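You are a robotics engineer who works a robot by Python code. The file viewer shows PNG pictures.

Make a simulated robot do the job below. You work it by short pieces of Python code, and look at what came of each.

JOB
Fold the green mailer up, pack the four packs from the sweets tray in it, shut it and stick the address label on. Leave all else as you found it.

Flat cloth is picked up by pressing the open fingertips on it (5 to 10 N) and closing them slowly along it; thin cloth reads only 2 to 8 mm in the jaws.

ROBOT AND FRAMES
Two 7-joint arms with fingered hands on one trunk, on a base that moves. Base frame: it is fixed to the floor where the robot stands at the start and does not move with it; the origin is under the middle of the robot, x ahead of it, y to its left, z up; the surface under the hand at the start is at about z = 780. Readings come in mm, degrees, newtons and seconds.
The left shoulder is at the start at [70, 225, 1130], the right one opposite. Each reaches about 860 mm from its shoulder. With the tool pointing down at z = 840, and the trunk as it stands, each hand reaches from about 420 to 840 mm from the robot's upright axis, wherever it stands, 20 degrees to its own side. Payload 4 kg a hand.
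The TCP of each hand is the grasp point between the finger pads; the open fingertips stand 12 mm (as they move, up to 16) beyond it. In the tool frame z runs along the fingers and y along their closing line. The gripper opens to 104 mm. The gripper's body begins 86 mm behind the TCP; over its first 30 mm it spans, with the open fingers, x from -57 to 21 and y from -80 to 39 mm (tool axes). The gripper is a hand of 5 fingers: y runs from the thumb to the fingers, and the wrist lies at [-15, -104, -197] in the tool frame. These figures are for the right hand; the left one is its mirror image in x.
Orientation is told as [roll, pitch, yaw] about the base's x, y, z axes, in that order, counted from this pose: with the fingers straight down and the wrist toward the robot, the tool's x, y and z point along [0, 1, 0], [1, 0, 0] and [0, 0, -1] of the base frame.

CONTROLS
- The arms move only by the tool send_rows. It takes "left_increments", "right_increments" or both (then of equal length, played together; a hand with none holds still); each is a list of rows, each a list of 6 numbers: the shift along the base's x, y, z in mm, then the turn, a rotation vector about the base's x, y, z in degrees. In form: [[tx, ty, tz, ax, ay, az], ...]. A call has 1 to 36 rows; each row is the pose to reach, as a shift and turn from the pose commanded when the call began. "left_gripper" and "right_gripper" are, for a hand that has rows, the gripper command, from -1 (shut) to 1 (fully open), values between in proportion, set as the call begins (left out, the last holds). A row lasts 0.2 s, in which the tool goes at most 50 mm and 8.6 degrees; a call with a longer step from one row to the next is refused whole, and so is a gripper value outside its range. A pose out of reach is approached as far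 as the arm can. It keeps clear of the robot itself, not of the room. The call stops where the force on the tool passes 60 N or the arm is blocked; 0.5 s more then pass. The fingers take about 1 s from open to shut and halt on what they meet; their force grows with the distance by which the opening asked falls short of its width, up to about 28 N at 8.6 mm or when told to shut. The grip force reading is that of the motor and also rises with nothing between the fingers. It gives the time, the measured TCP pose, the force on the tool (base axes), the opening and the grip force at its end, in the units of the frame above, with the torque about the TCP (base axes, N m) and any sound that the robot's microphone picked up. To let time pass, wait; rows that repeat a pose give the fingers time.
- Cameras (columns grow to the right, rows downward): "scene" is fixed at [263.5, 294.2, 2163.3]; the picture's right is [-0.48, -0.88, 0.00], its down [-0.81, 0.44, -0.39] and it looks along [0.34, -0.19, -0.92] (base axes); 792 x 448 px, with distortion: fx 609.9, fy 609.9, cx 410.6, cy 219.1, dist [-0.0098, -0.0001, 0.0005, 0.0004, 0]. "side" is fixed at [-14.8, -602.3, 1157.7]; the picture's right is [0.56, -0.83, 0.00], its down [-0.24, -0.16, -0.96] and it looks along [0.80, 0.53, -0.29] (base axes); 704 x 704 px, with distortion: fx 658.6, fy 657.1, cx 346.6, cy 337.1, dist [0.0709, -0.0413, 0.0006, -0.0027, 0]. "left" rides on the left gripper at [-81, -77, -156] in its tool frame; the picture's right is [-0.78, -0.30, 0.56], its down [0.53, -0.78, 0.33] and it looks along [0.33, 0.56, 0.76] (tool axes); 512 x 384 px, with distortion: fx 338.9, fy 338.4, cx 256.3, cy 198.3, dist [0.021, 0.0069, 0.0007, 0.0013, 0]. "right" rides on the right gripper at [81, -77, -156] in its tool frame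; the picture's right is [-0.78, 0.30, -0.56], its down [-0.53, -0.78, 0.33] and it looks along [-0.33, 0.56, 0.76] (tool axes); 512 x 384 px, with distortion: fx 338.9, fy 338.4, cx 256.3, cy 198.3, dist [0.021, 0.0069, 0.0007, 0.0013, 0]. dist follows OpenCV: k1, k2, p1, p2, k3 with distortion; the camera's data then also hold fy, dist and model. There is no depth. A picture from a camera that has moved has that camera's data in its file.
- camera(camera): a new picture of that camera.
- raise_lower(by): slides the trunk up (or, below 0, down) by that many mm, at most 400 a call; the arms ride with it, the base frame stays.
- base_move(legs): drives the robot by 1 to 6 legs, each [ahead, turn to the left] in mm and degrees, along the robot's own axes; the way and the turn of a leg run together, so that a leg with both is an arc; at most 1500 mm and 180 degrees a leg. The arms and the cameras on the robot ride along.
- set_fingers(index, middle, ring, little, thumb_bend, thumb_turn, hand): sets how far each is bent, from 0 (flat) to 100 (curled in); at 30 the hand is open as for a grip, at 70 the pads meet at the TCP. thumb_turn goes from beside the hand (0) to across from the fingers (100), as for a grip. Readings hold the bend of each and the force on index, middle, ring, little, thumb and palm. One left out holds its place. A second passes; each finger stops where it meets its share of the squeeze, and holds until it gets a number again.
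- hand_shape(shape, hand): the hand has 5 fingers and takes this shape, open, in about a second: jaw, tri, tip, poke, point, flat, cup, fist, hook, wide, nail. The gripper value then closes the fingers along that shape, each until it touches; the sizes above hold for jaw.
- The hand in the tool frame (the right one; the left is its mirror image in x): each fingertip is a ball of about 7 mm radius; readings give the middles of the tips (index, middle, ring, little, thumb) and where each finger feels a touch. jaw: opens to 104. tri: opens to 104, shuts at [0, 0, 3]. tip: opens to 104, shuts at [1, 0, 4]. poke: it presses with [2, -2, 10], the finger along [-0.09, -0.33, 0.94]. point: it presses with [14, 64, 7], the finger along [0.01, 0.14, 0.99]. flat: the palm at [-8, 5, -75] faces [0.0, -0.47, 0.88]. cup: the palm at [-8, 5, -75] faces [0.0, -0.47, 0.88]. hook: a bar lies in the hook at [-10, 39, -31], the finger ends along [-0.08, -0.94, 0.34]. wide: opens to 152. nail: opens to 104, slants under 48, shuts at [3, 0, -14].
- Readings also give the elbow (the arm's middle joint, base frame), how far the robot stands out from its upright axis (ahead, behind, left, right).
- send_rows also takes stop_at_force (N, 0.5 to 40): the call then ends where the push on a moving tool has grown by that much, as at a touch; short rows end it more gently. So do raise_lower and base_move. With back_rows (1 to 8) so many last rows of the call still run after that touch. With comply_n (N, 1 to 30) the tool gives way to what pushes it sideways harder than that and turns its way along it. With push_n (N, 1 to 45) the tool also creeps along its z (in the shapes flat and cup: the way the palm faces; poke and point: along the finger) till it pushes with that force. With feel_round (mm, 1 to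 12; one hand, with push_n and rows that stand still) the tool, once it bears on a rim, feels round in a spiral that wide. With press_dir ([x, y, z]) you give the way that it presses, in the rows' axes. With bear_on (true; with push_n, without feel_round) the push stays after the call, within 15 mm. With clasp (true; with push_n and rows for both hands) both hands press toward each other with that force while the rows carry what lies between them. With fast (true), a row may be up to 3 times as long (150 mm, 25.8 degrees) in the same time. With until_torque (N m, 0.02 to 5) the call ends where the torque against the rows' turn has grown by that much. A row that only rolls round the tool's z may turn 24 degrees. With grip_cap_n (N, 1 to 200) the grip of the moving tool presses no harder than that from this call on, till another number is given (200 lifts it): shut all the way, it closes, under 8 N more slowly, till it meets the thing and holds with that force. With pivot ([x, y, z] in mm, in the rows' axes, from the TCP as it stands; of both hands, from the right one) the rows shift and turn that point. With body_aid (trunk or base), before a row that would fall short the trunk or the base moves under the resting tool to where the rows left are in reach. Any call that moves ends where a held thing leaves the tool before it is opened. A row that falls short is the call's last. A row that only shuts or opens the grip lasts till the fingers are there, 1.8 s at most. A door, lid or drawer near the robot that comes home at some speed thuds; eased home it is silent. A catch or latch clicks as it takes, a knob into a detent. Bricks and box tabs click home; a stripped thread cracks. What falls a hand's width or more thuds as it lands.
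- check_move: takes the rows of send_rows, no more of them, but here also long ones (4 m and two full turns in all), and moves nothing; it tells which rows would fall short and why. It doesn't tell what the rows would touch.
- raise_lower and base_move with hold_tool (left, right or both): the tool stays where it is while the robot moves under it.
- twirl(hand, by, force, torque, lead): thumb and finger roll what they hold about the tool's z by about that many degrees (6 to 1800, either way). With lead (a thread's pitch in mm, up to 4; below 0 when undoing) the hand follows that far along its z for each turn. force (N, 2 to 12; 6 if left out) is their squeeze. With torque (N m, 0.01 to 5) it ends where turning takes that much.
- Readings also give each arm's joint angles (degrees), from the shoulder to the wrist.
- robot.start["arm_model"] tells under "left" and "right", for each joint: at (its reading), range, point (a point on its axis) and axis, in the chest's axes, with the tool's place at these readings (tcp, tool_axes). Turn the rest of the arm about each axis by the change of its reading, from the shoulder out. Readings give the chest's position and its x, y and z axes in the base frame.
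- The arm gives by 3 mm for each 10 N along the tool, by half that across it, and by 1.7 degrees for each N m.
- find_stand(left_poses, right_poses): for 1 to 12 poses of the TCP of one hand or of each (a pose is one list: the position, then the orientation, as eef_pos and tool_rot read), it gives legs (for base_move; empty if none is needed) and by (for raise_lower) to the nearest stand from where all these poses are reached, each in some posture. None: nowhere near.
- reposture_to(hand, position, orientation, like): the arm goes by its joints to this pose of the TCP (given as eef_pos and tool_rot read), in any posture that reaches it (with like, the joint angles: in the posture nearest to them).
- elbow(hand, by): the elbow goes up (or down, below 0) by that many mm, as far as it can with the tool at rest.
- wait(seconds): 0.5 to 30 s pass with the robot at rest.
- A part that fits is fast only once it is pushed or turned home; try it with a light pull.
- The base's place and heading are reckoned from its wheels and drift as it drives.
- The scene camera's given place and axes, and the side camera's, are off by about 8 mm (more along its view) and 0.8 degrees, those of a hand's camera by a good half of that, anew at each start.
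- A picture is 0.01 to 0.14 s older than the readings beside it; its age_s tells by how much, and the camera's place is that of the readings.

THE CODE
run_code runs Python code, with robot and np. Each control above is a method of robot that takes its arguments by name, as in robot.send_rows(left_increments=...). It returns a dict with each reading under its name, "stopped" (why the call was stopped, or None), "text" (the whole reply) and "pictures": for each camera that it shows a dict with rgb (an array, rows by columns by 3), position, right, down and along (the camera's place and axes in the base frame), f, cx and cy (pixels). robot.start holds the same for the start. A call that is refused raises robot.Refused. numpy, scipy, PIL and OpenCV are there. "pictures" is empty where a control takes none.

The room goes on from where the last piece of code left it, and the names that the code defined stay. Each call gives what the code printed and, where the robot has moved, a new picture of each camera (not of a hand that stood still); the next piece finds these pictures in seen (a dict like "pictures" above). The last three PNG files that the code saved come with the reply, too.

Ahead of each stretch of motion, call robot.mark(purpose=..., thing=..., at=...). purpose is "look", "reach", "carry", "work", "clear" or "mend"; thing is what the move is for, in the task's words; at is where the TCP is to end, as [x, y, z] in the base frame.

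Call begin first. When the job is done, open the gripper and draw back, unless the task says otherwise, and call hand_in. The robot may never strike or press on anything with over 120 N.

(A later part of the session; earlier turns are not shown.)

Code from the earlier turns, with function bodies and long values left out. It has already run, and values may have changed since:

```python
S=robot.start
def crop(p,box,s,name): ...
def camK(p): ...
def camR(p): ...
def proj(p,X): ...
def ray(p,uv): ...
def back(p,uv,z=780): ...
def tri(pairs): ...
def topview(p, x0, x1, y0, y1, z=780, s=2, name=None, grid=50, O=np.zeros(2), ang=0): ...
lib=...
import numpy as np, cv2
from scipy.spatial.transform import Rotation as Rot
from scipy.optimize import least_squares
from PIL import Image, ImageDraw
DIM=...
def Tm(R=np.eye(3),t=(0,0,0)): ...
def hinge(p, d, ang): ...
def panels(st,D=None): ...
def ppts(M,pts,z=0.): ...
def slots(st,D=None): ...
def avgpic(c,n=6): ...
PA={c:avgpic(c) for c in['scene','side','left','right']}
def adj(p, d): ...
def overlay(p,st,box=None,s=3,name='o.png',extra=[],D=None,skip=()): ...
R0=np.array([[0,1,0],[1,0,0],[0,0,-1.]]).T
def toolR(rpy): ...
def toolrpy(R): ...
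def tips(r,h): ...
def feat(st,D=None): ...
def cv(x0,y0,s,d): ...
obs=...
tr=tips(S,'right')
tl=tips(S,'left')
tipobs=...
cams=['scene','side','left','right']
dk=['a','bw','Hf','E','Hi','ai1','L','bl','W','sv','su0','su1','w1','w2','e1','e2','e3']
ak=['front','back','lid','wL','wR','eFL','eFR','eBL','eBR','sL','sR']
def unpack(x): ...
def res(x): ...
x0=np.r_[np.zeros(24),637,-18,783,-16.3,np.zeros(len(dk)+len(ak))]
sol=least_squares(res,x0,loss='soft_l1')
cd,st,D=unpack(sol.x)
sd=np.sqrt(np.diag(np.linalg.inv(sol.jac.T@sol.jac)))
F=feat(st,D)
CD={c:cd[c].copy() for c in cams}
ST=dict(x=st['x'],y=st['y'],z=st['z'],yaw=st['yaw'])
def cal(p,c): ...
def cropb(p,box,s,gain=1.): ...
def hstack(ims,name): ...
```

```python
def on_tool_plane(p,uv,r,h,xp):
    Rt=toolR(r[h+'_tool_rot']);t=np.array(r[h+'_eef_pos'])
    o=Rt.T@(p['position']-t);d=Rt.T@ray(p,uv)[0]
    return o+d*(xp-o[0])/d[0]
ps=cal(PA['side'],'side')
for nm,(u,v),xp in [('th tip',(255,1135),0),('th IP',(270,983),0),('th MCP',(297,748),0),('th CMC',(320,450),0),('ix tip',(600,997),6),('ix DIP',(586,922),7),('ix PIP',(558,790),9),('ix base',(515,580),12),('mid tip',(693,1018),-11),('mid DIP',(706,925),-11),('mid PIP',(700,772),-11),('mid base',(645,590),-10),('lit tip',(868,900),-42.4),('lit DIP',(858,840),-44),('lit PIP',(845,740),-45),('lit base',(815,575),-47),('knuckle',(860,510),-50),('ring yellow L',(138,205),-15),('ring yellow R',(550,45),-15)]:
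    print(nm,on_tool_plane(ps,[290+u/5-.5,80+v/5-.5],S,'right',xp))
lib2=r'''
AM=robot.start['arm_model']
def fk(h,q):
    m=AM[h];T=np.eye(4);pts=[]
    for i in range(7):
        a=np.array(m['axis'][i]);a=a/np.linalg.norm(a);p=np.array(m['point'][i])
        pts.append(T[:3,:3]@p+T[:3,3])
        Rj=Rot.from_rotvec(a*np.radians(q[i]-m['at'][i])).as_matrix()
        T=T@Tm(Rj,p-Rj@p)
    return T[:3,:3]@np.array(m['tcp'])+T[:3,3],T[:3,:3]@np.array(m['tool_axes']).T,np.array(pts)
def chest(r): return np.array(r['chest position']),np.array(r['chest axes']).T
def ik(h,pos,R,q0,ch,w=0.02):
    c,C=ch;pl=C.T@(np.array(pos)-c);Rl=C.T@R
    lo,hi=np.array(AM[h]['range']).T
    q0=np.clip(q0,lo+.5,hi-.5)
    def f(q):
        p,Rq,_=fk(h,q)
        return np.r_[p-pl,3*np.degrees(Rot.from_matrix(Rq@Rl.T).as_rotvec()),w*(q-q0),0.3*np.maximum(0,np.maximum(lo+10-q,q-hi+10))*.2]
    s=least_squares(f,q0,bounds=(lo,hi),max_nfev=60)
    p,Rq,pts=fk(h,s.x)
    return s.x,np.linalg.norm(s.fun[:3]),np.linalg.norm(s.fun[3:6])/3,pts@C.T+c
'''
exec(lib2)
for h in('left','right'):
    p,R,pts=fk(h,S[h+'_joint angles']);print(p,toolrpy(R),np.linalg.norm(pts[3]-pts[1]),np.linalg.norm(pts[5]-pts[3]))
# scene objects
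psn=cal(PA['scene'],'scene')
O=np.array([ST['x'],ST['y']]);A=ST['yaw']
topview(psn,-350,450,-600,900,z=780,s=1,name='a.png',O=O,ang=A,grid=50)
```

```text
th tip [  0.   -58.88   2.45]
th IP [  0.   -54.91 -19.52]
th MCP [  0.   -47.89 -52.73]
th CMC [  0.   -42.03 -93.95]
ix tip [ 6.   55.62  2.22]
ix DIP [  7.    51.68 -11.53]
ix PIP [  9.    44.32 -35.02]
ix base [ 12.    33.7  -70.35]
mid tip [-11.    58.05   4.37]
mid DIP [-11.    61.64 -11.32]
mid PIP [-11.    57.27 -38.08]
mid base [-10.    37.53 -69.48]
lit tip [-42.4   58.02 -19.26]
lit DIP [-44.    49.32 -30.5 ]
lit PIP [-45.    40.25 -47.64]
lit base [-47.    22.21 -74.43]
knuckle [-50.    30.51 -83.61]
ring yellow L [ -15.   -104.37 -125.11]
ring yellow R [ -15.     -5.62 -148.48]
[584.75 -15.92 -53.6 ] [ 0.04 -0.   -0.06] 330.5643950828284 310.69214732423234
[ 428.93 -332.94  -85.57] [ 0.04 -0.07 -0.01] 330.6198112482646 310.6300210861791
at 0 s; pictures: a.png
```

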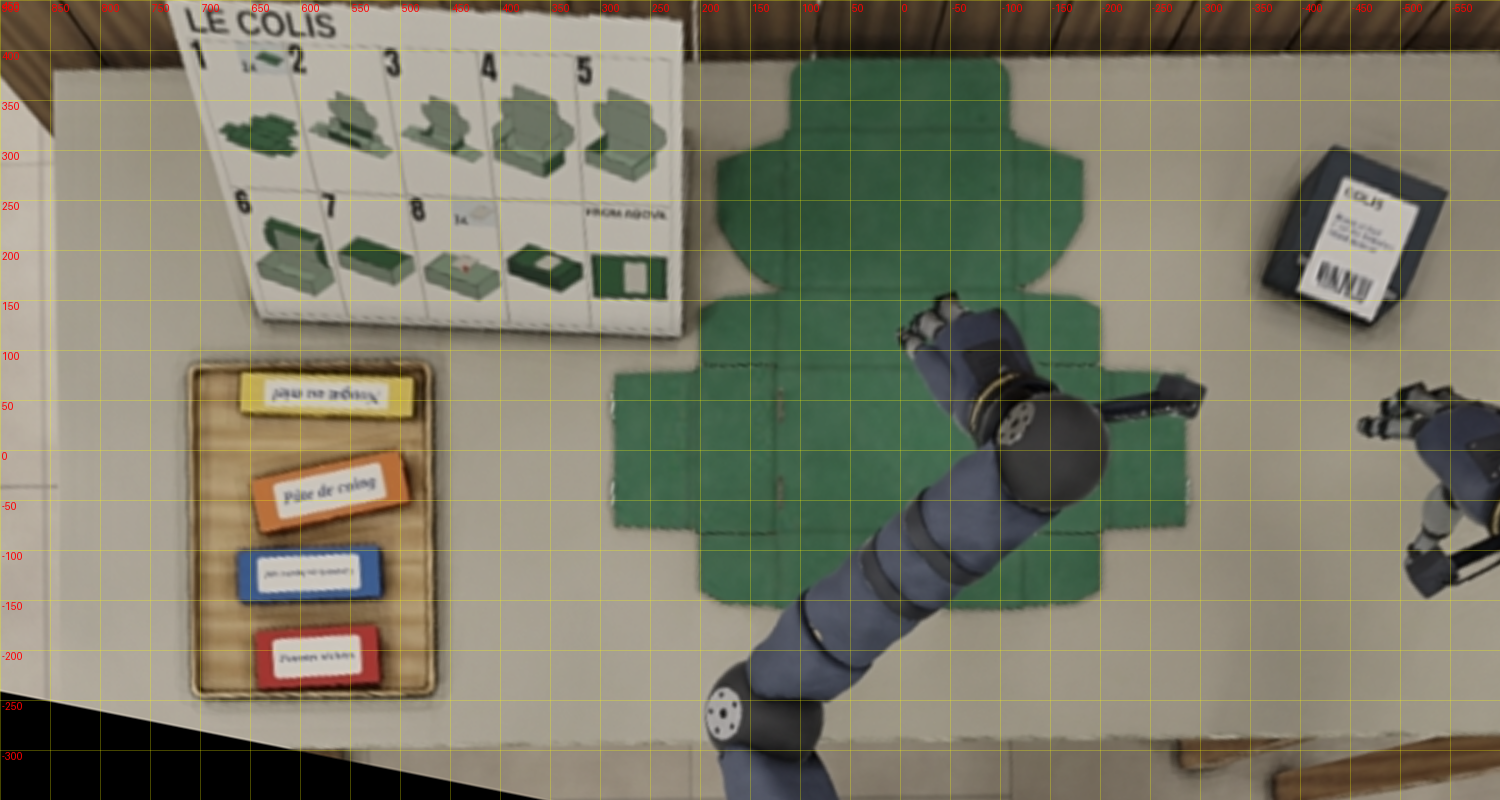

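```python
lib3=r'''
from scipy.spatial.transform import Slerp
from scipy.interpolate import PchipInterpolator
def Rz(a): return Rot.from_euler('z',a,degrees=True).as_matrix()
def Rax(ax,a): return Rot.from_rotvec(np.radians(a)*np.array(ax,float)/np.linalg.norm(ax)).as_matrix()
def W(p,st=None):
    st=st or ST;return np.asarray(p,float)@Rz(st['yaw']).T+np.array([st['x'],st['y'],st['z']])
def B(X,st=None):
    st=st or ST;return (np.asarray(X,float)-np.array([st['x'],st['y'],st['z']]))@Rz(st['yaw'])
def Bv(v,st=None): return np.asarray(v,float)@Rz((st or ST)['yaw'])
def Wv(v,st=None): return np.asarray(v,float)@Rz((st or ST)['yaw']).T
def ori(yaw=0,pitch=0,roll=0,st=None): return toolR([roll,pitch,yaw+(st or ST)['yaw']])
def pose(pb,R,tip=(0,0,0),st=None): return (W(pb,st)-R@np.array(tip,float),R)
def meas(r,h): return np.array(r[h+'_eef_pos'],float),toolR(r[h+'_tool_rot'])
def rang(Ra,Rb): return np.degrees(Rot.from_matrix(Ra@Rb.T).magnitude())
def lerp(a,b,t):
    return a[0]+(b[0]-a[0])*t,Rot.from_rotvec(Rot.from_matrix(b[1]@a[1].T).as_rotvec()*t).as_matrix()@a[1]
def dense(way,smooth=True,n=40):
    if len(way)==2 or not smooth:
        return [lerp(a,b,t) for a,b in zip(way[:-1],way[1:]) for t in np.arange(n)/n]+[way[-1]]
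    s=np.r_[0,np.cumsum([max(np.linalg.norm(a[0]-b[0]),5*rang(a[1],b[1]),1e-3)**.75 for a,b in zip(way[:-1],way[1:])])]
    f=PchipInterpolator(s,np.array([w[0] for w in way]));sl=Slerp(s,Rot.from_matrix([w[1] for w in way]))
    ts=np.linspace(0,s[-1],n*(len(way)-1)+1)
    return list(zip(f(ts),sl(ts).as_matrix()))
def cost(dn,step,dang): return np.r_[0,np.cumsum([max(np.linalg.norm(a[0]-b[0])/step,rang(a[1],b[1])/dang,1e-9) for a,b in zip(dn[:-1],dn[1:])])]
def sample(dn,c,n,ease=0.):
    t=np.arange(1,n+1)/n;t=(1-ease)*t+ease*(t*t*(3-2*t));out=[]
    for x in t*c[-1]:
        i=min(max(np.searchsorted(c,x)-1,0),len(dn)-2);out.append(lerp(dn[i],dn[i+1],min(1,(x-c[i])/(c[i+1]-c[i]))))
    return out
def plan(left=None,right=None,step=36,dang=6.5,ease=.5,smooth=True,n=None,start=None):
    ds={h:dense([(start or CMD)[h]]+list(w),smooth) for h,w in(('left',left),('right',right)) if w}
    cs={h:cost(d,step,dang) for h,d in ds.items()}
    n=n or max(1,int(np.ceil(max(c[-1] for c in cs.values())*(1+.25*ease))))
    return {h:sample(ds[h],cs[h],n,ease) for h in ds}
def torows(h,ps):
    p0,R0_=CMD[h];return [[float(x) for x in np.r_[p-p0,np.degrees(Rot.from_matrix(R@R0_.T).as_rotvec())]] for p,R in ps]
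def resync(r,h):
    p,R=meas(r,h);F=np.array(r[h+'_contact_force']);Ft=R.T@F
    if np.linalg.norm(F)<1.5: Ft=Ft*0
    CMD[h]=(p-R@(Ft*np.array([.15,.15,.3])),R)
def show(r,hs=('left','right')):
    print('t',r['clock'],'stopped:',r['stopped'],[l for l in r['text'].split('\n') if any(w in l.lower() for w in('sound','heard','click','short','thud','touch'))])
    for h in hs:
        p,R=meas(r,h)
        print(' ',h,'tcp',B(p).round(1),'rpy',(toolrpy(Rz(-ST['yaw'])@R)).round(1),'err',Bv(p-CMD[h][0]).round(1),round(rang(R,CMD[h][1]),1),'F',Bv(r[h+'_contact_force']).round(1),'ff',r[h+'_finger forces'],'gap',r[h+'_finger_gap'])
        t=B(tips(r,h));print('    ix',t[0].round(1),'mid',t[1].round(1),'th',t[4].round(1),'q',np.round(r[h+'_joint angles']),'elb',np.round(r[h+'_elbow']))
def note(r):
    global LAST
    LAST=r;LOG.append(r);return r
def go(pl,quiet=False,sync=None,**kw):
    n=len(next(iter(pl.values())));r=None
    k=int(np.ceil(n/36));cuts=np.linspace(0,n,k+1).round().astype(int)
    for a,b in zip(cuts[:-1],cuts[1:]):
        r=note(robot.send_rows(**{h+'_increments':torows(h,ps[a:b]) for h,ps in pl.items()},**kw))
        for h,ps in pl.items():
            if r['stopped'] or sync or (sync is None and any(x in kw for x in('push_n','comply_n'))): resync(r,h)
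            else: CMD[h]=ps[b-1]
        if r['stopped']: break
    if not quiet: show(r,list(pl))
    return r
def check(pl):
    n=len(next(iter(pl.values())));idx=np.unique(np.linspace(0,n-1,min(n,36)).round().astype(int))
    r=robot.check_move(**{h+'_increments':torows(h,[ps[i] for i in idx]) for h,ps in pl.items()});print('check:',r['text'][:900]);return r
def mark(purpose,thing,p): robot.mark(purpose=purpose,thing=thing,at=[float(round(x,1)) for x in p])
def chain(mcp,tip,L,sgn):
    # two-link approximation of a digit that bows away from the grip
    mcp=np.array(mcp,float);tip=np.array(tip,float);d=tip-mcp;l=np.linalg.norm(d);e=d/l
    n=np.cross([1,0,0],e);n/=np.linalg.norm(n);n*=-sgn
    l1,l2=L;l=min(l,l1+l2-1e-3);a=(l1*l1-l2*l2+l*l)/(2*l);return mcp+a*e+np.sqrt(max(l1*l1-a*a,0))*n
def handcaps(h,tp):
    m=np.array([1,1,1.]) if h=='right' else np.array([-1,1,1.]);tp=np.array(tp,float)*m;C=[]
    for nm,mc,t,L in zip(['ix','mid','ring','lit'],[(12,33,-75),(-9,35,-77),(-28,32,-76),(-47,22,-78)],tp[:4],[(43,40),(45,42),(43,40),(36,34)]):
        j=chain(mc,t,L,1);C+=[(nm+'P',mc,j,9.5),(nm+'M',j,j+(t-j)*.62,9),(nm,j+(t-j)*.62,t,7)]
    t=tp[4];j=chain((0,-42,-94),t,(42,56.5),-1)
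    C+=[('thP',(0,-42,-94),j,14),('thM',j,j+(t-j)*.6,9.5),('th',j+(t-j)*.6,t,7.3)]
    for x in(8,-17,-42): C+=[('palm',(x,-40,-116),(x,25,-84),16)]
    C+=[('ring0',(-15,-57,-135),(-15,-70,-152),42),('wrist',(-15,-80,-165),(-15,-104,-197),52),('cam',(81,-77,-156),(88,-88,-172),22),('cambar',(81,-85,-170),(20,-85,-175),10)]
    return [(n,np.array(a)*m,np.array(b)*m,r) for n,a,b,r in C]
def handpts(h,ps,tp):
    P=[];Rr=[];N=[]
    for n,a,b,r in handcaps(h,tp):
        k=max(2,int(np.linalg.norm(b-a)/5)+1)
        for t in np.linspace(0,1,k): P.append(a+(b-a)*t);Rr.append(r);N.append(n)
    return np.array(P)@ps[1].T+ps[0],np.array(Rr),N
def polydist(Q,pts):
    pts=np.array(pts,float);a=pts;b=np.roll(pts,-1,0);d=b-a
    t=np.clip(((Q[:,None,:2]-a)*d).sum(-1)/(d*d).sum(-1),0,1)
    e=np.linalg.norm(Q[:,None,:2]-a-t[...,None]*d,axis=-1).min(1)
    x,y=Q[:,0:1],Q[:,1:2]
    ins=(((a[:,1]>y)!=(b[:,1]>y))&(x<(b[:,0]-a[:,0])*(y-a[:,1])/(d[:,1]+1e-12)+a[:,0])).sum(1)%2==1
    e[ins]=0;return np.hypot(e,np.maximum(np.abs(Q[:,2]+TH/2)-TH/2,0))
def clear(h,ps,tp,st,lim=12,other=None):
    P,Rr,N=handpts(h,ps,tp);out=[]
    for k,(M,pts,fl) in panels(st).items():
        d=polydist((P-M[:3,3])@M[:3,:3],pts)-Rr;i=d.argmin()
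        if d[i]<lim: out.append(f'{N[i]}-{k}:{d[i]:.0f}')
    d=P[:,2]-Rr-ZT;i=d.argmin()
    if d[i]<lim: out.append(f'{N[i]}-table:{d[i]:.0f}')
    if other is not None:
        P2,R2,N2=handpts(*other);d=np.linalg.norm(P[:,None]-P2,axis=-1)-Rr[:,None]-R2;i,j=np.unravel_index(d.argmin(),d.shape)
        if d[i,j]<lim+25: out.append(f'{N[i]}-other {N2[j]}:{d[i,j]:.0f}')
    return out
def trace(h,ps,r=None,every=3,q=None):
    r=r or LAST;q=np.array(r[h+'_joint angles']) if q is None else q
    for i,(p,R) in enumerate(ps):
        q,e,ea,pts=ik(h,p,R,q,chest(r))
        if i%every==0 or i==len(ps)-1: print(h,i,q.round(),round(e,1),round(ea,1),'elb',pts[3].round(),'wr',pts[5].round())
    return q
'''
exec(lib3)
TH=2.7;ZT=ST['z']-TH
LOG=[S];LAST=S;CMD={h:meas(S,h) for h in('left','right')}
THR=np.array(S['right_fingertips'][4]);THL=np.array(S['left_fingertips'][4])
RL=ori(-80,0);RR=ori(15,-15)
pL=pose((12,42,32),RL);pR=pose((-178,-85,28),RR,THR)
pl=plan(left=[pL],right=[pR]);print(len(pl['left']))
check(pl);qL=trace('left',pl['left']);qR=trace('right',pl['right'])
for a,b in zip(pl['left'],pl['right']): print(clear('right',b,S['right_fingertips'],ST,other=('left',a,S['left_fingertips'])),end=' ')
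hold=pose((12,42,10),RL)
arc=[]
for th in range(0,141,10):
    R=ori(15,-15-min(th,70)*.5);rad=83 if th<40 else 65
    ps=pose((-82-rad*np.cos(np.radians(th))-(0 if th<40 else 10*np.sin(np.radians(th))),-85,4+rad*np.sin(np.radians(th))-(0 if th<40 else 10*np.cos(np.radians(th))+4)),R,THR);arc.append(ps)
    print(th,clear('right',ps,S['right_fingertips'],dict(ST,front=th),other=('left',hold,S['left_fingertips'])),clear('left',hold,S['left_fingertips'],dict(ST,front=th)))
trace('right',arc,q=qR);
```

```text
17
check: right hand would fall short: row 12, 13, 14, 15, 16, 17 (row 12: joint 1, 2 at its end (1 is at the shoulder); short by 4.0 mm and 0.0 degrees; another posture of the arm reaches the last pose; with body_aid the robot looks for a place from which the rows are in reach)
left fingertips at the last pose, as now bent (base frame): [[656.0, -35.0, 812.0], [673.0, -38.0, 811.0], [690.0, -41.0, 815.0], [705.0, -40.0, 834.0], [675.0, 80.0, 813.0]]
right fingertips at the last pose, as now bent (base frame): [[565.0, -43.0, 839.0], [566.0, -60.0, 839.0], [564.0, -77.0, 842.0], [557.0, -92.0, 860.0], [451.0, -47.0, 810.0]]
left 0 [  78.    4.  -49.   88.   36. -110.   51.] 0.0 0.0 elb [ 396.  236. 1074.] wr [ 485.    7. 1264.]
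left 3 [ 74.  10. -50.  89.  42. -98.  38.] 0.0 0.0 elb [ 388.  266. 1049.] wr [ 507.   38. 1224.]
left 6 [ 68.  13. -49.  85.  51. -85.  15.] 0.0 0.0 elb [ 376.  288. 1020.] wr [ 544.   75. 1171.]
left 9 [ 65.  13. -48.  73.  63. -77. -15.] 0.0 0.0 elb [ 369.  287. 1003.] wr [ 595.  104. 1113.]
left 12 [ 65.   9. -46.  53.  73. -78. -48.] 0.0 0.0 elb [ 375.  260. 1005.] wr [ 646.  120. 1060.]
left 15 [ 71.  -1. -46.  25.  78. -81. -78.] 0.0 0.0 elb [ 387.  207. 1038.] wr [ 686.  124. 1020.]
left 16 [ 77.  -6. -45.   8.  80. -80. -90.] 1.0 0.4 elb [ 391.  175. 1068.] wr [ 692.  124. 1012.]
right 0 [  6. 124.  -0. 132.  90. -44.  52.] 0.0 0.0 elb [  71. -496. 1317.] wr [ 324. -338. 1232.]
right 3 [ -9. 127.  10. 136.  73. -43.  74.] 0.0 0.0 elb [ 122. -485. 1326.] wr [ 329. -294. 1195.]
right 6 [-31. 133.  25. 138.  52. -49. 101.] 0.0 0.0 elb [ 206. -459. 1319.] wr [ 335. -236. 1145.]
right 9 [-56. 140.  43. 136.  39. -64. 113.] 0.0 0.0 elb [ 295. -427. 1262.] wr [ 342. -173. 1090.]
right 12 [-66. 147.  46. 130.  32. -64. 120.] 13.3 4.6 elb [ 336. -392. 1232.] wr [ 354. -142. 1050.]
right 15 [-66. 147.  42. 127.  26. -52. 123.] 46.9 13.4 elb [ 336. -393. 1231.] wr [ 370. -153. 1037.]
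right 16 [-66. 147.  42. 126.  25. -50. 124.] 55.6 15.2 elb [ 336. -393. 1231.] wr [ 373. -155. 1035.]
[] [] [] [] [] [] [] [] [] [] [] [] [] [] [] [] [] 0 ['th-front:1', 'th-table:-1'] ['mid-base:-2', 'mid-table:1']
10 ['th-front:1'] ['mid-base:-2', 'mid-table:1']
20 ['th-front:2'] ['mid-base:-2', 'mid-table:1']
30 ['th-front:2'] ['mid-base:-2', 'mid-table:1']
40 ['th-front:-3'] ['mid-base:-2', 'mid-table:1']
50 ['th-front:-0'] ['mid-base:-2', 'mid-table:1']
60 ['th-front:0'] ['mid-base:-2', 'mid-table:1']
70 ['th-front:0'] ['mid-base:-2', 'mid-table:1']
80 ['th-front:0'] ['mid-base:-2', 'mid-table:1']
90 ['th-front:0'] ['mid-base:-2', 'mid-table:1']
100 ['th-front:0'] ['mid-base:-2', 'mid-table:1']
110 ['th-front:0'] ['mid-base:-2', 'mid-table:1']
120 ['th-front:0'] ['mid-base:-2', 'mid-table:1']
130 ['th-front:0'] ['mid-base:-2', 'mid-table:1']
140 ['th-front:0'] ['mid-base:-2', 'mid-table:1']
right 0 [-66. 147.  38. 124.  22. -45. 126.] 67.5 16.4 elb [ 335. -394. 1230.] wr [ 385. -169. 1022.]
right 3 [-66. 147.  41. 129.  12. -60. 129.] 50.1 16.1 elb [ 336. -393. 1231.] wr [ 359. -155. 1033.]
right 6 [-66. 147.  37. 129.  -2. -67. 134.] 53.4 18.8 elb [ 335. -394. 1230.] wr [ 355. -167. 1019.]
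right 9 [-66. 147.  37. 127.  -6. -68. 134.] 50.6 18.1 elb [ 335. -394. 1230.] wr [ 369. -170. 1018.]
right 12 [-66. 147.  37. 121.  -6. -64. 135.] 52.7 17.7 elb [ 335. -394. 1230.] wr [ 396. -178. 1015.]
right 14 [-66. 147.  35. 118.  -7. -60. 137.] 58.8 18.6 elb [ 335. -394. 1230.] wr [ 412. -187. 1012.]
at 0 s; pictures: scene, side
```

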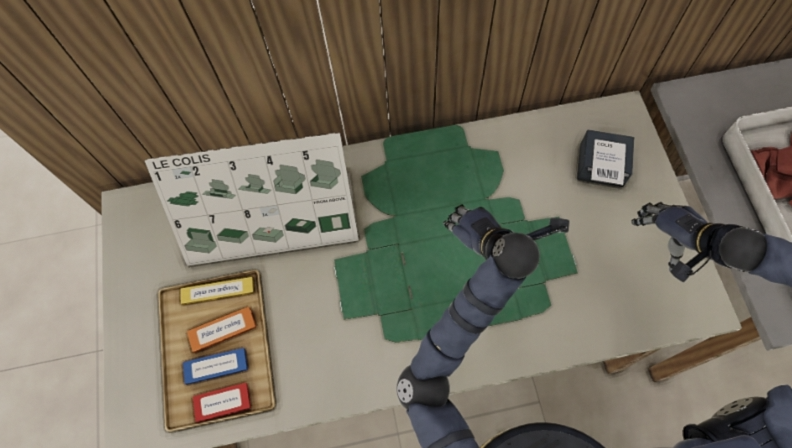

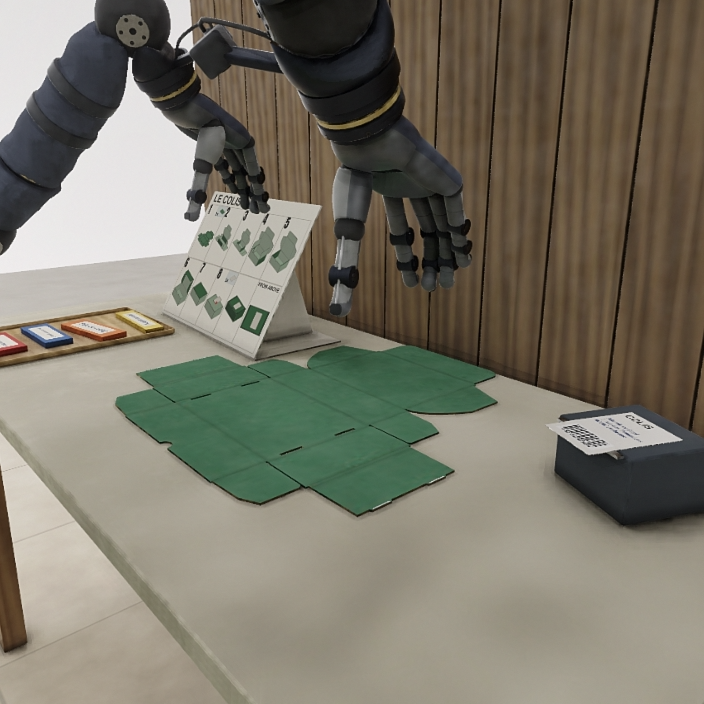

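```python
def postures(h,ps,ch=None,n=24,seed=0,show_=True):
    ch=ch or chest(LAST);lo,hi=np.array(AM[h]['range']).T;rng=np.random.default_rng(seed);out=[]
    for i in range(n):
        q0=rng.uniform(lo*.7+hi*.3,hi*.7+lo*.3);q0[5]=rng.uniform(-100,100)
        q,e,ea,pts=ik(h,ps[0],ps[1],q0,ch,w=.003)
        if e<1 and ea<.5: out.append((np.minimum(q-lo,hi-q).min(),q,pts[3]))
    out.sort(key=lambda o:o[2][2])
    if show_:
        for m,q,e in out: print('  ',round(m),q.round(),e.round())
    return out
print('R front');postures('right',pose((-165,-85,5),ori(20,-15),THR),n=14)
print('R front end');postures('right',pose((-35,-85,55),ori(20,-45),THR),n=10)
print('L hold');postures('left',pose((12,42,10),ori(-50,0)),n=10);
```

```text
R front
   19 [  8.  -4. -26. 116. -19. -76.  19.] [ 131. -190.  806.]
   10 [  4. -13. -20. 116. -22. -72.   9.] [ 110. -143.  811.]
   28 [ 13.   6. -35. 116. -14. -79.  31.] [ 163. -246.  813.]
   28 [ 15.   8. -37. 116. -13. -80.  34.] [ 172. -259.  817.]
   28 [ 23.  17. -47. 116.  -8. -83.  47.] [ 209. -307.  841.]
   28 [ 23.  17. -47. 116.  -8. -83.  47.] [ 209. -307.  841.]
   28 [ 24.  18. -48. 116.  -7. -83.  48.] [ 214. -312.  845.]
   28 [ 29.  21. -53. 116.  -5. -83.  54.] [ 232. -330.  861.]
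   28 [ 30.  22. -55. 116.  -4. -84.  56.] [ 237. -334.  866.]
   28 [ 31.  23. -56. 116.  -4. -84.  57.] [ 240. -337.  869.]
   28 [ 32.  23. -56. 116.  -3. -84.  57.] [ 242. -339.  871.]
   28 [ 36.  26. -61. 116.  -1. -84.  62.] [ 257. -351.  888.]
   28 [ 43.  28. -69. 116.   2. -84.  69.] [ 278. -364.  914.]
R front end
   17 [ 10.  -6. -15. 108. -20. -39.  14.] [ 146. -183.  810.]
   28 [ 14.   5. -24. 108. -25. -44.  32.] [ 167. -243.  814.]
   10 [  8. -13. -10. 108. -16. -37.   3.] [ 137. -146.  815.]
   36 [ 19.  14. -34. 108. -27. -49.  46.] [ 193. -296.  831.]
   36 [ 22.  18. -38. 108. -28. -51.  51.] [ 203. -313.  840.]
   36 [ 22.  18. -38. 108. -28. -51.  52.] [ 204. -315.  841.]
   36 [ 25.  21. -42. 108. -28. -53.  56.] [ 215. -330.  852.]
   36 [ 33.  27. -53. 108. -27. -58.  67.] [ 242. -363.  883.]
   11 [  37.   30.  -59.  108.  153.   60. -107.] [ 257. -376.  903.]
   11 [  38.   30.  -60.  108.  153.   60. -107.] [ 257. -377.  903.]
L hold
   20 [ 53.  -3. -18.  51.  41. -78. -50.] [344. 204. 945.]
   30 [ 58.   7. -42.  51.  62. -69. -43.] [357. 250. 967.]
   35 [ 64.  12. -61.  51.  79. -61. -40.] [369. 275. 997.]
   31 [ 72.  14. -80.  51. -85.  52. 141.] [ 380.  288. 1032.]
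   32 [ 73.  14. -82.  51. -82.  51. 140.] [ 381.  288. 1037.]
   38 [ 75.  15. -88.  51. 103. -49. -40.] [ 384.  289. 1048.]
   32 [ 76.  15. -89.  51. -76.  49. 140.] [ 385.  289. 1050.]
   34 [ 79.  14. -97.  51. -67.  45. 138.] [ 388.  288. 1066.]
   34 [  86.   13. -113.   51.  -49.   39.  133.] [ 395.  280. 1097.]
   34 [  86.   13. -113.   51.  -49.   39.  133.] [ 395.  280. 1097.]
at 0 s; pictures: none, as the robot has not moved
```

```python
def ik_elbow(h,ps,q0,ez,ch=None):
    c,C=ch or chest(LAST);pl_=C.T@(ps[0]-c);Rl=C.T@ps[1];lo,hi=np.array(AM[h]['range']).T
    def f(q):
        p,Rq,pts=fk(h,q);return np.r_[p-pl_,3*np.degrees(Rot.from_matrix(Rq@Rl.T).as_rotvec()),.1*(pts[3][2]+c[2]-ez),.003*(q-q0)]
    s=least_squares(f,np.clip(q0,lo+1,hi-1),bounds=(lo,hi));return s.x,np.linalg.norm(s.fun[:6]),fk(h,s.x)[2][3]+c
JAWC=np.array([[6,12,4],[-11,12,4],[-27,13,0],[-42,15,-12],[0,-13,3.]])
mir=np.array([-1,1,1.])
RL=ori(-52,-8);pL=pose((38,48,30),RL)
RR=ori(10,-15);pR=pose((-185,-65,75),RR,THR)
qR,e,el=ik_elbow('right',pR,np.array([43,28,-69,116,2,-84,69.]),1020);print(qR,e,el)
q0=np.array(S['right_joint angles']);c,C=chest(S)
for t in np.linspace(0,1,9):
    p,R,pts=fk('right',q0+(qR-q0)*t);print((p+c).round(),toolrpy(R).round(),(pts[3]+c).round(),clear('right',(p+c,R),S['right_fingertips'],ST,other=('left',pL,JAWC*mir)))
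hold=pose((38,48,11),RL)
for th in (0,40,80,100,120,130,140):
    R=ori(10,-15-min(th,70)*.5);rad=83 if th<40 else 65
    ps=pose((-82-rad*np.cos(np.radians(th))-(0 if th<40 else 10*np.sin(np.radians(th))),-65,4+rad*np.sin(np.radians(th))-(0 if th<40 else 10*np.cos(np.radians(th))+4)),R,THR)
    print(th,clear('right',ps,S['right_fingertips'],dict(ST,front=th),other=('left',hold,JAWC*mir)),clear('left',hold,JAWC*mir,dict(ST,front=th)))
pl=plan(left=[pL]);print(len(pl['left']));print(robot.check_move(left_increments=torows('left',pl['left']))['text'])
```

```text
[  69.1    24.07  -87.1   120.02   18.49 -101.36   93.19] 0.00014986931018941946 [ 359.56 -340.82 1019.99]
[ 429. -333. 1044.] [ 0. -0. -0.] [  63. -499. 1313.] []
[ 429. -368. 1005.] [ 5.  1. -9.] [  57. -533. 1246.] []
[ 434. -373.  955.] [  9.   5. -15.] [  70. -552. 1176.] []
[ 445. -350.  905.] [ 11.   8. -18.] [ 101. -553. 1111.] []
[ 461. -303.  866.] [ 11.  10. -18.] [ 147. -538. 1057.] []
[ 478. -241.  842.] [  9.   9. -17.] [ 202. -507. 1019.] []
[ 493. -171.  837.] [  6.   5. -14.] [ 261. -462. 1000.] []
[ 503. -101.  848.] [  3.  -3. -11.] [ 316. -405. 1002.] []
[506. -32. 874.] [ -0. -15.  -6.] [ 360. -341. 1020.] []
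0 ['th-front:1', 'th-table:-1'] ['th-base:-1', 'th-table:2']
40 ['th-front:-3'] ['th-base:-1', 'th-table:2']
80 ['th-front:0'] ['th-base:-1', 'th-table:2']
100 ['th-front:0'] ['th-base:-1', 'th-table:2']
120 ['th-front:0'] ['th-base:-1', 'th-table:2']
130 ['th-front:0'] ['th-base:-1', 'th-table:2']
140 ['th-front:0'] ['th-base:-1', 'th-table:2']
12
every row is in reach
left fingertips at the last pose, as now bent (base frame): [[711.0, -36.0, 818.0], [727.0, -31.0, 817.0], [743.0, -25.0, 821.0], [755.0, -14.0, 840.0], [673.0, 74.0, 803.0]]
at 0 s; pictures: scene, side
```

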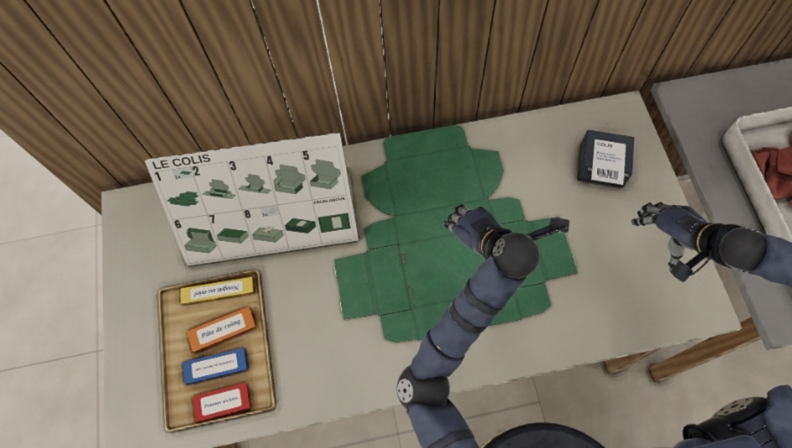

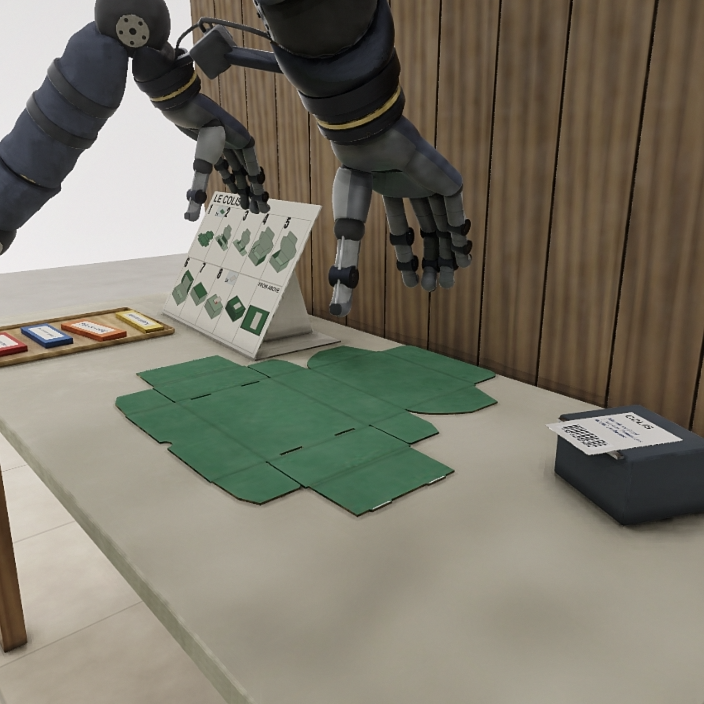

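```python
def still(h,n=3): return {h:[CMD[h]]*n}
mark('reach','green mailer',hold[0])
pL=pose((38,48,19),RL)
r=go(plan(left=[pL]),left_gripper=-0.8)
print(r['text'])
r=go(still('left',8),push_n=12,press_dir=[0,0,-1],bear_on=True)
print(r['text'])
```

```text
t 2.9 stopped: None []
  left tcp [37.2 47.1 19.8] rpy [  0.1  -8.1 -51.9] err [-0.8 -0.9  0.8] 0.2 F [-1.2  0.2 -0.3] ff [0.1, 0.0, 0.0, 0.0, 0.0, 0.0] gap 9.3
    ix [40.5 33.1 17.4] mid [53.6 44.5 17.7] th [29.3 56.8 15.5] q [ 63.   8. -50.  42.  81. -61. -54.] elb [368. 256. 988.]
clock: 2.9
left_eef_pos: [694.3, 19.8, 801.7]
left_tool_rot: [0.1, -8.1, -68.1]
left_contact_force: [-1.1, 0.5, -0.3]
left_torque: [-0.01, -0.02, -0.02]
left_finger_gap: 9.3
left_grasp_force: 0.1
left_shape: jaw
left_bend: [66.0, 66.0, 66.0, 66.0, 66.0, 100.0]
left_finger forces: [0.1, 0.0, 0.0, 0.0, 0.0, 0.0]
left_fingertips: [[-6.0, 12.6, 4.2], [11.3, 11.8, 3.8], [27.1, 13.5, 0.7], [43.1, 15.5, -12.5], [-0.2, -13.0, 2.5]]
left_joint angles: [63.2, 8.2, -49.8, 41.5, 81.4, -60.7, -54.1]
left_elbow: [368.4, 255.7, 988.5]
right_eef_pos: [428.3, -333.5, 1043.5]
right_tool_rot: [0.0, 0.0, -0.1]
right_contact_force: [0.4, 0.5, -0.1]
right_torque: [-0.02, 0.0, -0.02]
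right_finger_gap: 103.4
right_grasp_force: 0.0
right_shape: jaw
right_bend: [30.0, 30.0, 30.0, 30.0, 30.0, 97.0]
right_finger forces: [0.0, 0.0, 0.1, 0.0, 0.1, 0.1]
right_fingertips: [[5.9, 58.6, 2.8], [-10.9, 58.9, 4.4], [-27.5, 59.2, 0.7], [-42.4, 56.5, -19.9], [0.3, -59.0, 1.9]]
right_joint angles: [8.5, 123.9, -1.5, 130.6, 93.9, -45.9, 47.4]
right_elbow: [61.3, -497.9, 1313.8]
left joints allow a turn about the tool's z of: [10.0, -130.0]
trunk travel left (down, up): [-625.0, 315.0]
robot x, y, heading: [-1.8, 2.3, -0.2]
stands out: [760.0, 270.0, 336.0, 581.0]
chest position: [0.4, -0.8, 1128.5]
chest axes: [[1.0, 0.0, -0.0002], [0.0, 1.0, 0.0002], [0.0002, -0.0002, 1.0]]
t 5.0 stopped: None ['left_touch: [-, -, -, -, [-4.4, -16.3, 12.0]]']
  left tcp [38.  48.3 15.7] rpy [  0.1  -7.9 -51.8] err [-0.4  0.4  3.4] 0.0 F [-1.6  1.7 11.3] ff [0.0, 0.1, 0.0, 0.1, 11.9, 0.0] gap 9.4
    ix [41.4 34.3 13.2] mid [54.4 45.7 13.5] th [30.1 58.  11.4] q [ 63.   8. -50.  40.  81. -60. -55.] elb [369. 255. 991.]
clock: 5.0
left_eef_pos: [695.4, 20.7, 797.6]
left_tool_rot: [0.1, -7.9, -68.0]
left_contact_force: [-1.1, 2.1, 11.3]
left_mean force: [-1.17, 2.16, 9.58]
left_still pressing with: 12
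left_torque: [0.18, 0.1, -0.04]
left_finger_gap: 9.4
left_grasp_force: 0.0
left_shape: jaw
left_bend: [66.0, 66.0, 66.0, 66.0, 66.0, 100.0]
left_finger forces: [0.0, 0.1, 0.0, 0.1, 11.9, 0.0]
left_fingertips: [[-6.0, 12.6, 4.2], [11.3, 11.8, 3.8], [27.1, 13.5, 0.7], [43.1, 15.5, -12.5], [-0.2, -13.0, 2.5]]
left_touch: [-, -, -, -, [-4.4, -16.3, 12.0]]
left_joint angles: [63.0, 7.7, -49.5, 40.3, 81.2, -60.2, -55.0]
left_elbow: [369.2, 254.7, 990.7]
right_eef_pos: [428.2, -333.2, 1043.1]
right_tool_rot: [0.0, -0.1, -0.1]
right_contact_force: [0.0, -0.4, 0.4]
right_mean force: [0.03, 0.16, -0.14]
right_torque: [-0.01, 0.0, 0.0]
right_finger_gap: 103.4
right_grasp_force: 0.0
right_shape: jaw
right_bend: [30.0, 30.0, 30.0, 30.0, 30.0, 97.0]
right_finger forces: [0.0, 0.0, 0.0, 0.1, 0.0, 0.1]
right_fingertips: [[5.9, 58.6, 2.8], [-10.9, 58.9, 4.4], [-27.5, 59.2, 0.7], [-42.4, 56.5, -19.9], [0.3, -59.0, 1.9]]
right_joint angles: [8.4, 123.9, -1.6, 130.6, 93.9, -45.9, 47.4]
right_elbow: [61.3, -497.9, 1313.8]
left joints allow a turn about the tool's z of: [10.0, -130.0]
trunk travel left (down, up): [-625.0, 315.0]
robot x, y, heading: [-1.8, 2.3, -0.2]
stands out: [759.0, 270.0, 334.0, 580.0]
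chest position: [-1.2, 0.1, 1128.2]
chest axes: [[1.0, -0.0001, 0.0016], [0.0001, 1.0, -0.0001], [-0.0016, 0.0001, 1.0]]
at 5 s; pictures: scene, left, side
```

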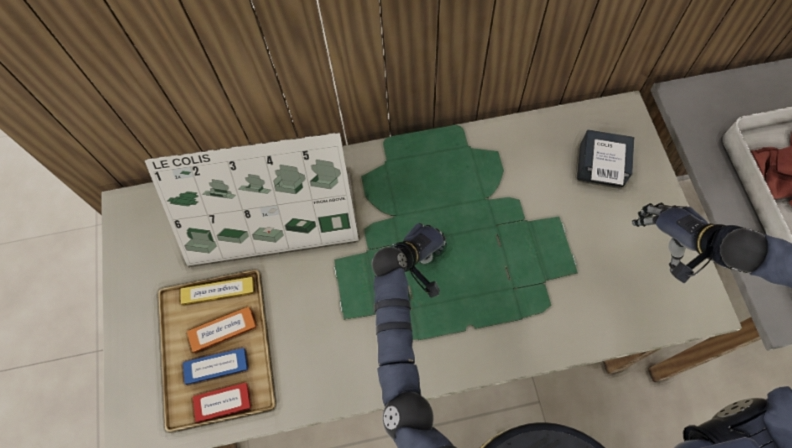

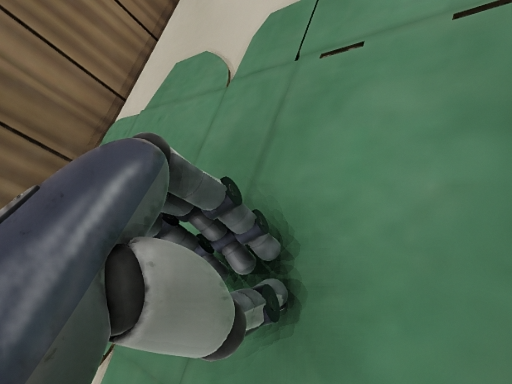

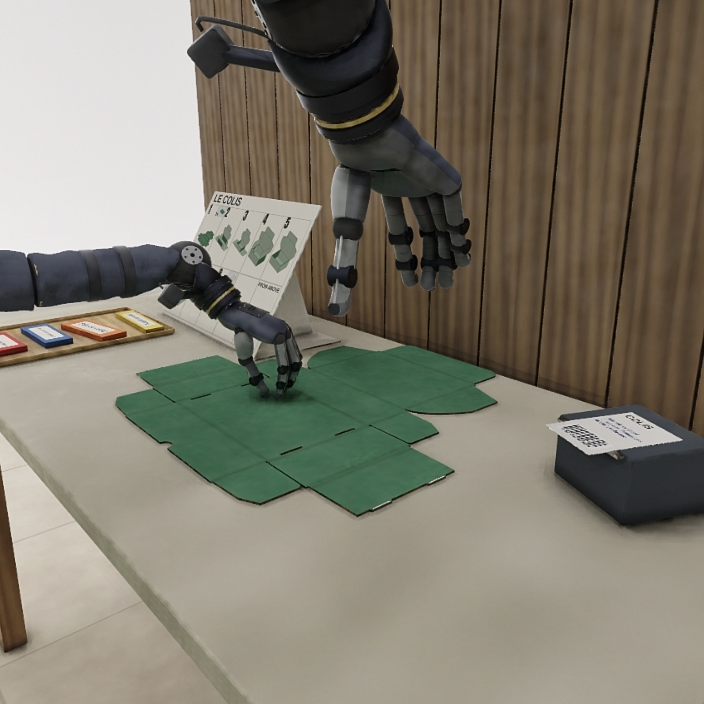

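```python
PICS=[(S,PA),(LAST,dict(seen))]
hstack([cropb(seen['side'],(225,310,315,410),9,1.5),cropb(seen['left'],(190,170,310,360),5,1.6)],'a.png')
tl=tips(LAST,'left');print(proj(cal(seen['side'],'side'),tl),proj(cal(seen['left'],'left'),tl))
overlay(cal(seen['left'],'left'),ST,None,2.5,'b.png',extra=list(tl))
```

```text
[[278.39 390.51]
 [281.34 386.23]
 [285.15 380.7 ]
 [288.06 369.21]
 [263.47 389.01]] [[269.6  246.26]
 [245.01 262.26]
 [219.64 271.49]
 [182.34 277.19]
 [274.4  294.86]]
at 5 s; pictures: a.png, b.png
```

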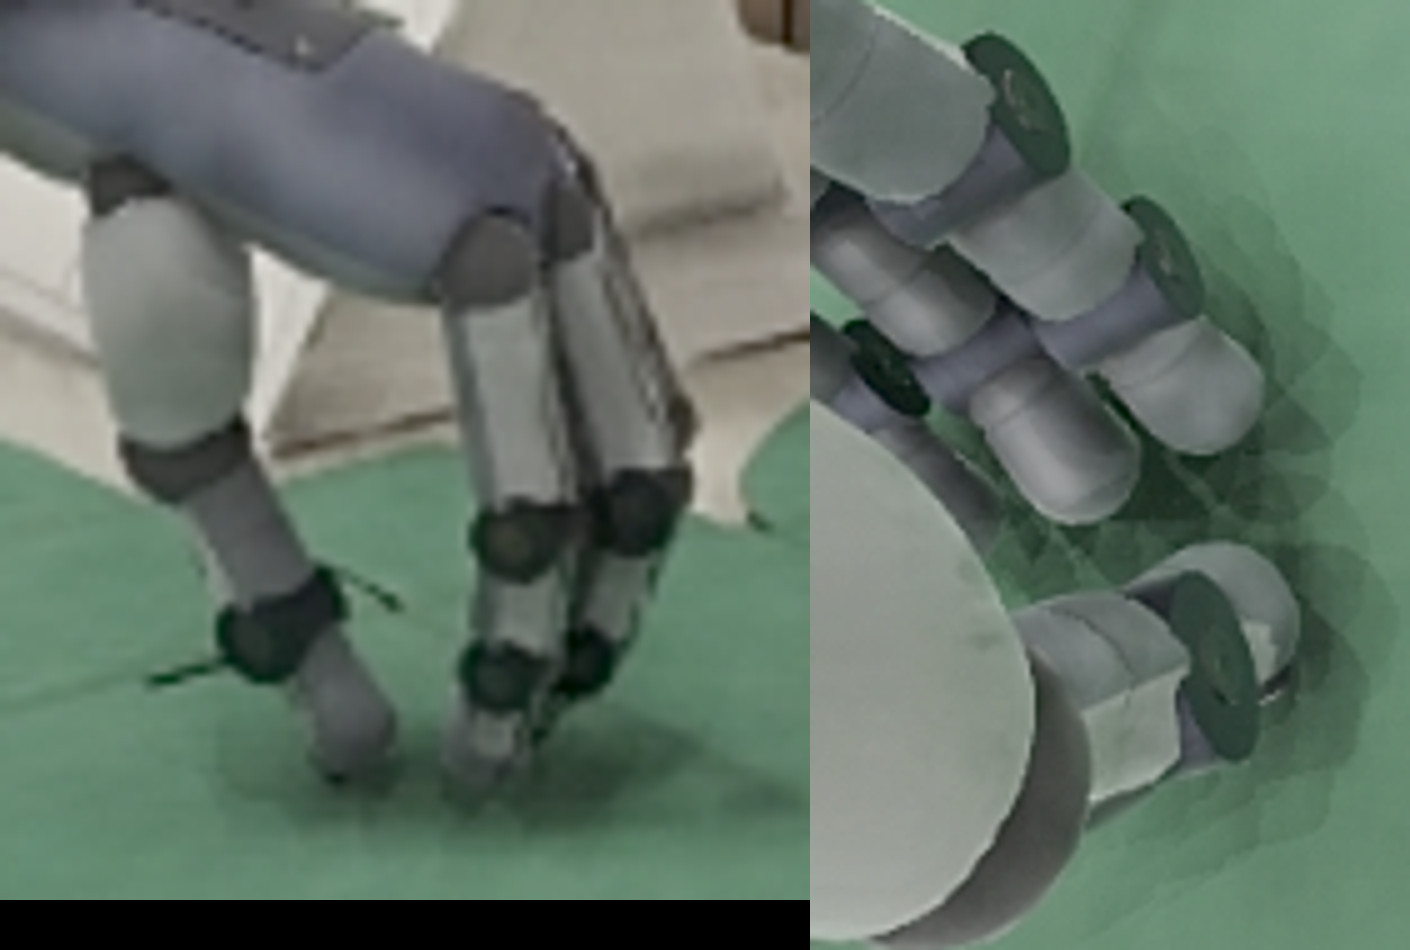

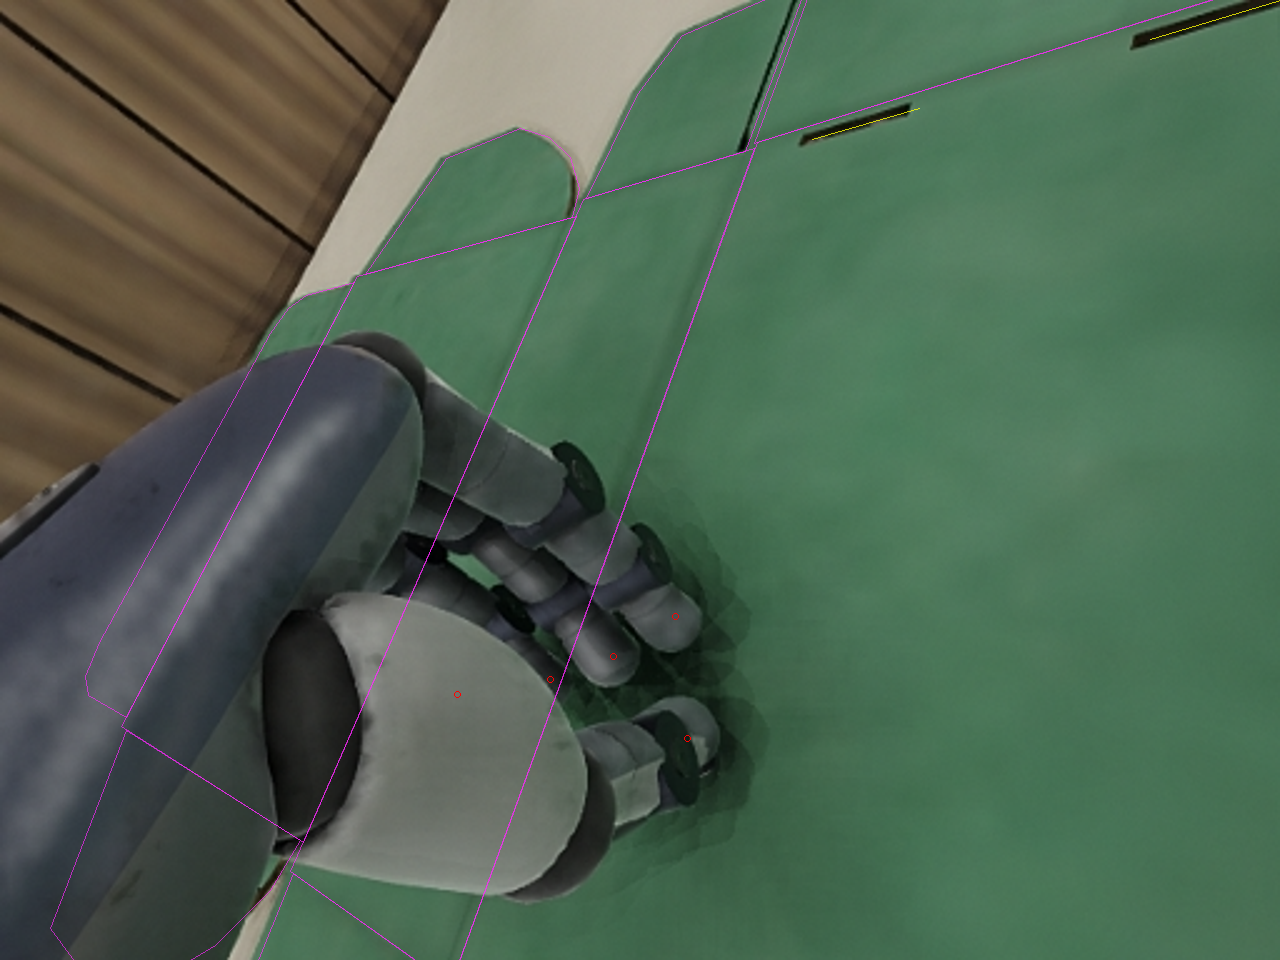

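```python
r1=LAST;S1=dict(seen)
OBS=[(c,PA[c],0,obs[c]) for c in cams]   # (camera, picture, state index, points)
OBS.append(('left',S1['left'],0,cv(0,0,2.5,dict(sRBo=(802,141),sRBi=(910,107),sRFi=(1133,42),cRB=(742,150),eBR3=(680,33),wR5=(443,157),wR4=(516,127)))))
TOBS=[(c,PA[c],X,uv,sg) for c,X,uv,sg in tipobs]
for i,(u,v) in((0,(393,395)),(1,(268,462)),(4,(427,605))): TOBS.append(('left',S1['left'],tl[i],np.array([190+u/5-.5,170+v/5-.5]),1.))
for i,(u,v) in((0,(485,762)),(4,(352,738))): TOBS.append(('side',S1['side'],tl[i],np.array([225+u/9-.5,310+v/9-.5]),.6))
def ba():
    def unp(x):
        cd={c:x[6*i:6*i+6] for i,c in enumerate(cams)}
        st=dict(x=x[24],y=x[25],z=x[26],yaw=x[27]);D={k:v*x[28] for k,v in DIM.items()};return cd,st,D
    def res(x):
        cd,st,D=unp(x);F=feat(st,D);r=[]
        for c,p,si,o in OBS:
            p=adj(p,cd[c])
            for n,uv in o.items(): r+=list((proj(p,F[n])-uv)/.6)
        for c,p,X,uv,sg in TOBS: r+=list((proj(adj(p,cd[c]),X)-uv)/sg)
        for c in cams:
            k=1 if c in('scene','side') else .55
            r+=list(cd[c][:3]/(k*np.array([5,5,14.])))+list(cd[c][3:]/(k*.6))
        r+=[(st['z']-783.4)/.7,(x[28]-1)/.02];return np.array(r)
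    s=least_squares(res,np.r_[np.concatenate([CD[c] for c in cams]),645,-15,783,-16.2,1],loss='soft_l1')
    cd,st,D=unp(s.x);print(cd,st,s.x[28],np.sqrt(np.mean(s.fun**2)),np.sqrt(np.diag(np.linalg.inv(s.jac.T@s.jac)))[24:]);return cd,st,D
cd,st,D=ba()
CD={c:cd[c].copy() for c in cams};ST=dict(st);DIM.update(D);ZT=ST['z']-TH
for c,p,X,uv,sg in TOBS: print(c,(proj(cal(p,c),X)-uv).round(1),end='; ')
print()
ps=cal(S1['side'],'side')
for nm,(u,v),xp in [('th CMC',(130,185),0),('th MCP',(185,460),0),('th IP',(280,622),0),('th tip',(352,738),0),('ix MCP',(490,258),-20),('ix PIP',(520,540),-16),('ix DIP',(505,678),-14),('ix tip',(485,762),-6)]:
    print(nm,on_tool_plane(ps,[225+u/9-.5,310+v/9-.5],r1,'left',xp))
```

```text
{'scene': array([ -0.23,  -1.19, -17.6 ,   0.59,  -0.67,  -0.47]), 'side': array([-3.24, -0.29,  3.48, -0.02, -0.31, -0.03]), 'left': array([-1.25, -0.94, 11.53,  0.37, -0.39, -0.5 ]), 'right': array([ 0.83, -1.93,  4.06, -0.18, -0.  ,  0.21])} {'x': np.float64(646.35571625438), 'y': np.float64(-15.680027756302447), 'z': np.float64(784.0007406887261), 'yaw': np.float64(-16.322641047088904)} 0.9975366905011385 0.8721250443244383 [0.62 0.66 0.56 0.14 0.  ]
side [1.7 0.6]; side [0.4 0.4]; side [0.3 1.3]; side [-0.5 -0.2]; side [-0.7 -0.3]; side [-0.5  2.4]; left [-2.3  2. ]; scene [-0.3 -0.1]; left [-0.3 -1.4]; left [0.3 1.1]; left [-2.6  4.9]; side [-0.6 -2.1]; side [-0.8 -0.9]; 
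th CMC [  0.   -33.29 -94.91]
th MCP [  0.   -32.61 -46.85]
th IP [  0.   -21.09 -17.27]
th tip [  0.   -12.04   4.14]
ix MCP [-20.    33.88 -83.05]
ix PIP [-16.    29.37 -34.07]
ix DIP [-14.    22.03  -9.78]
ix tip [-6.   13.    7.61]
at 5 s; pictures: none, as the robot has not moved
```

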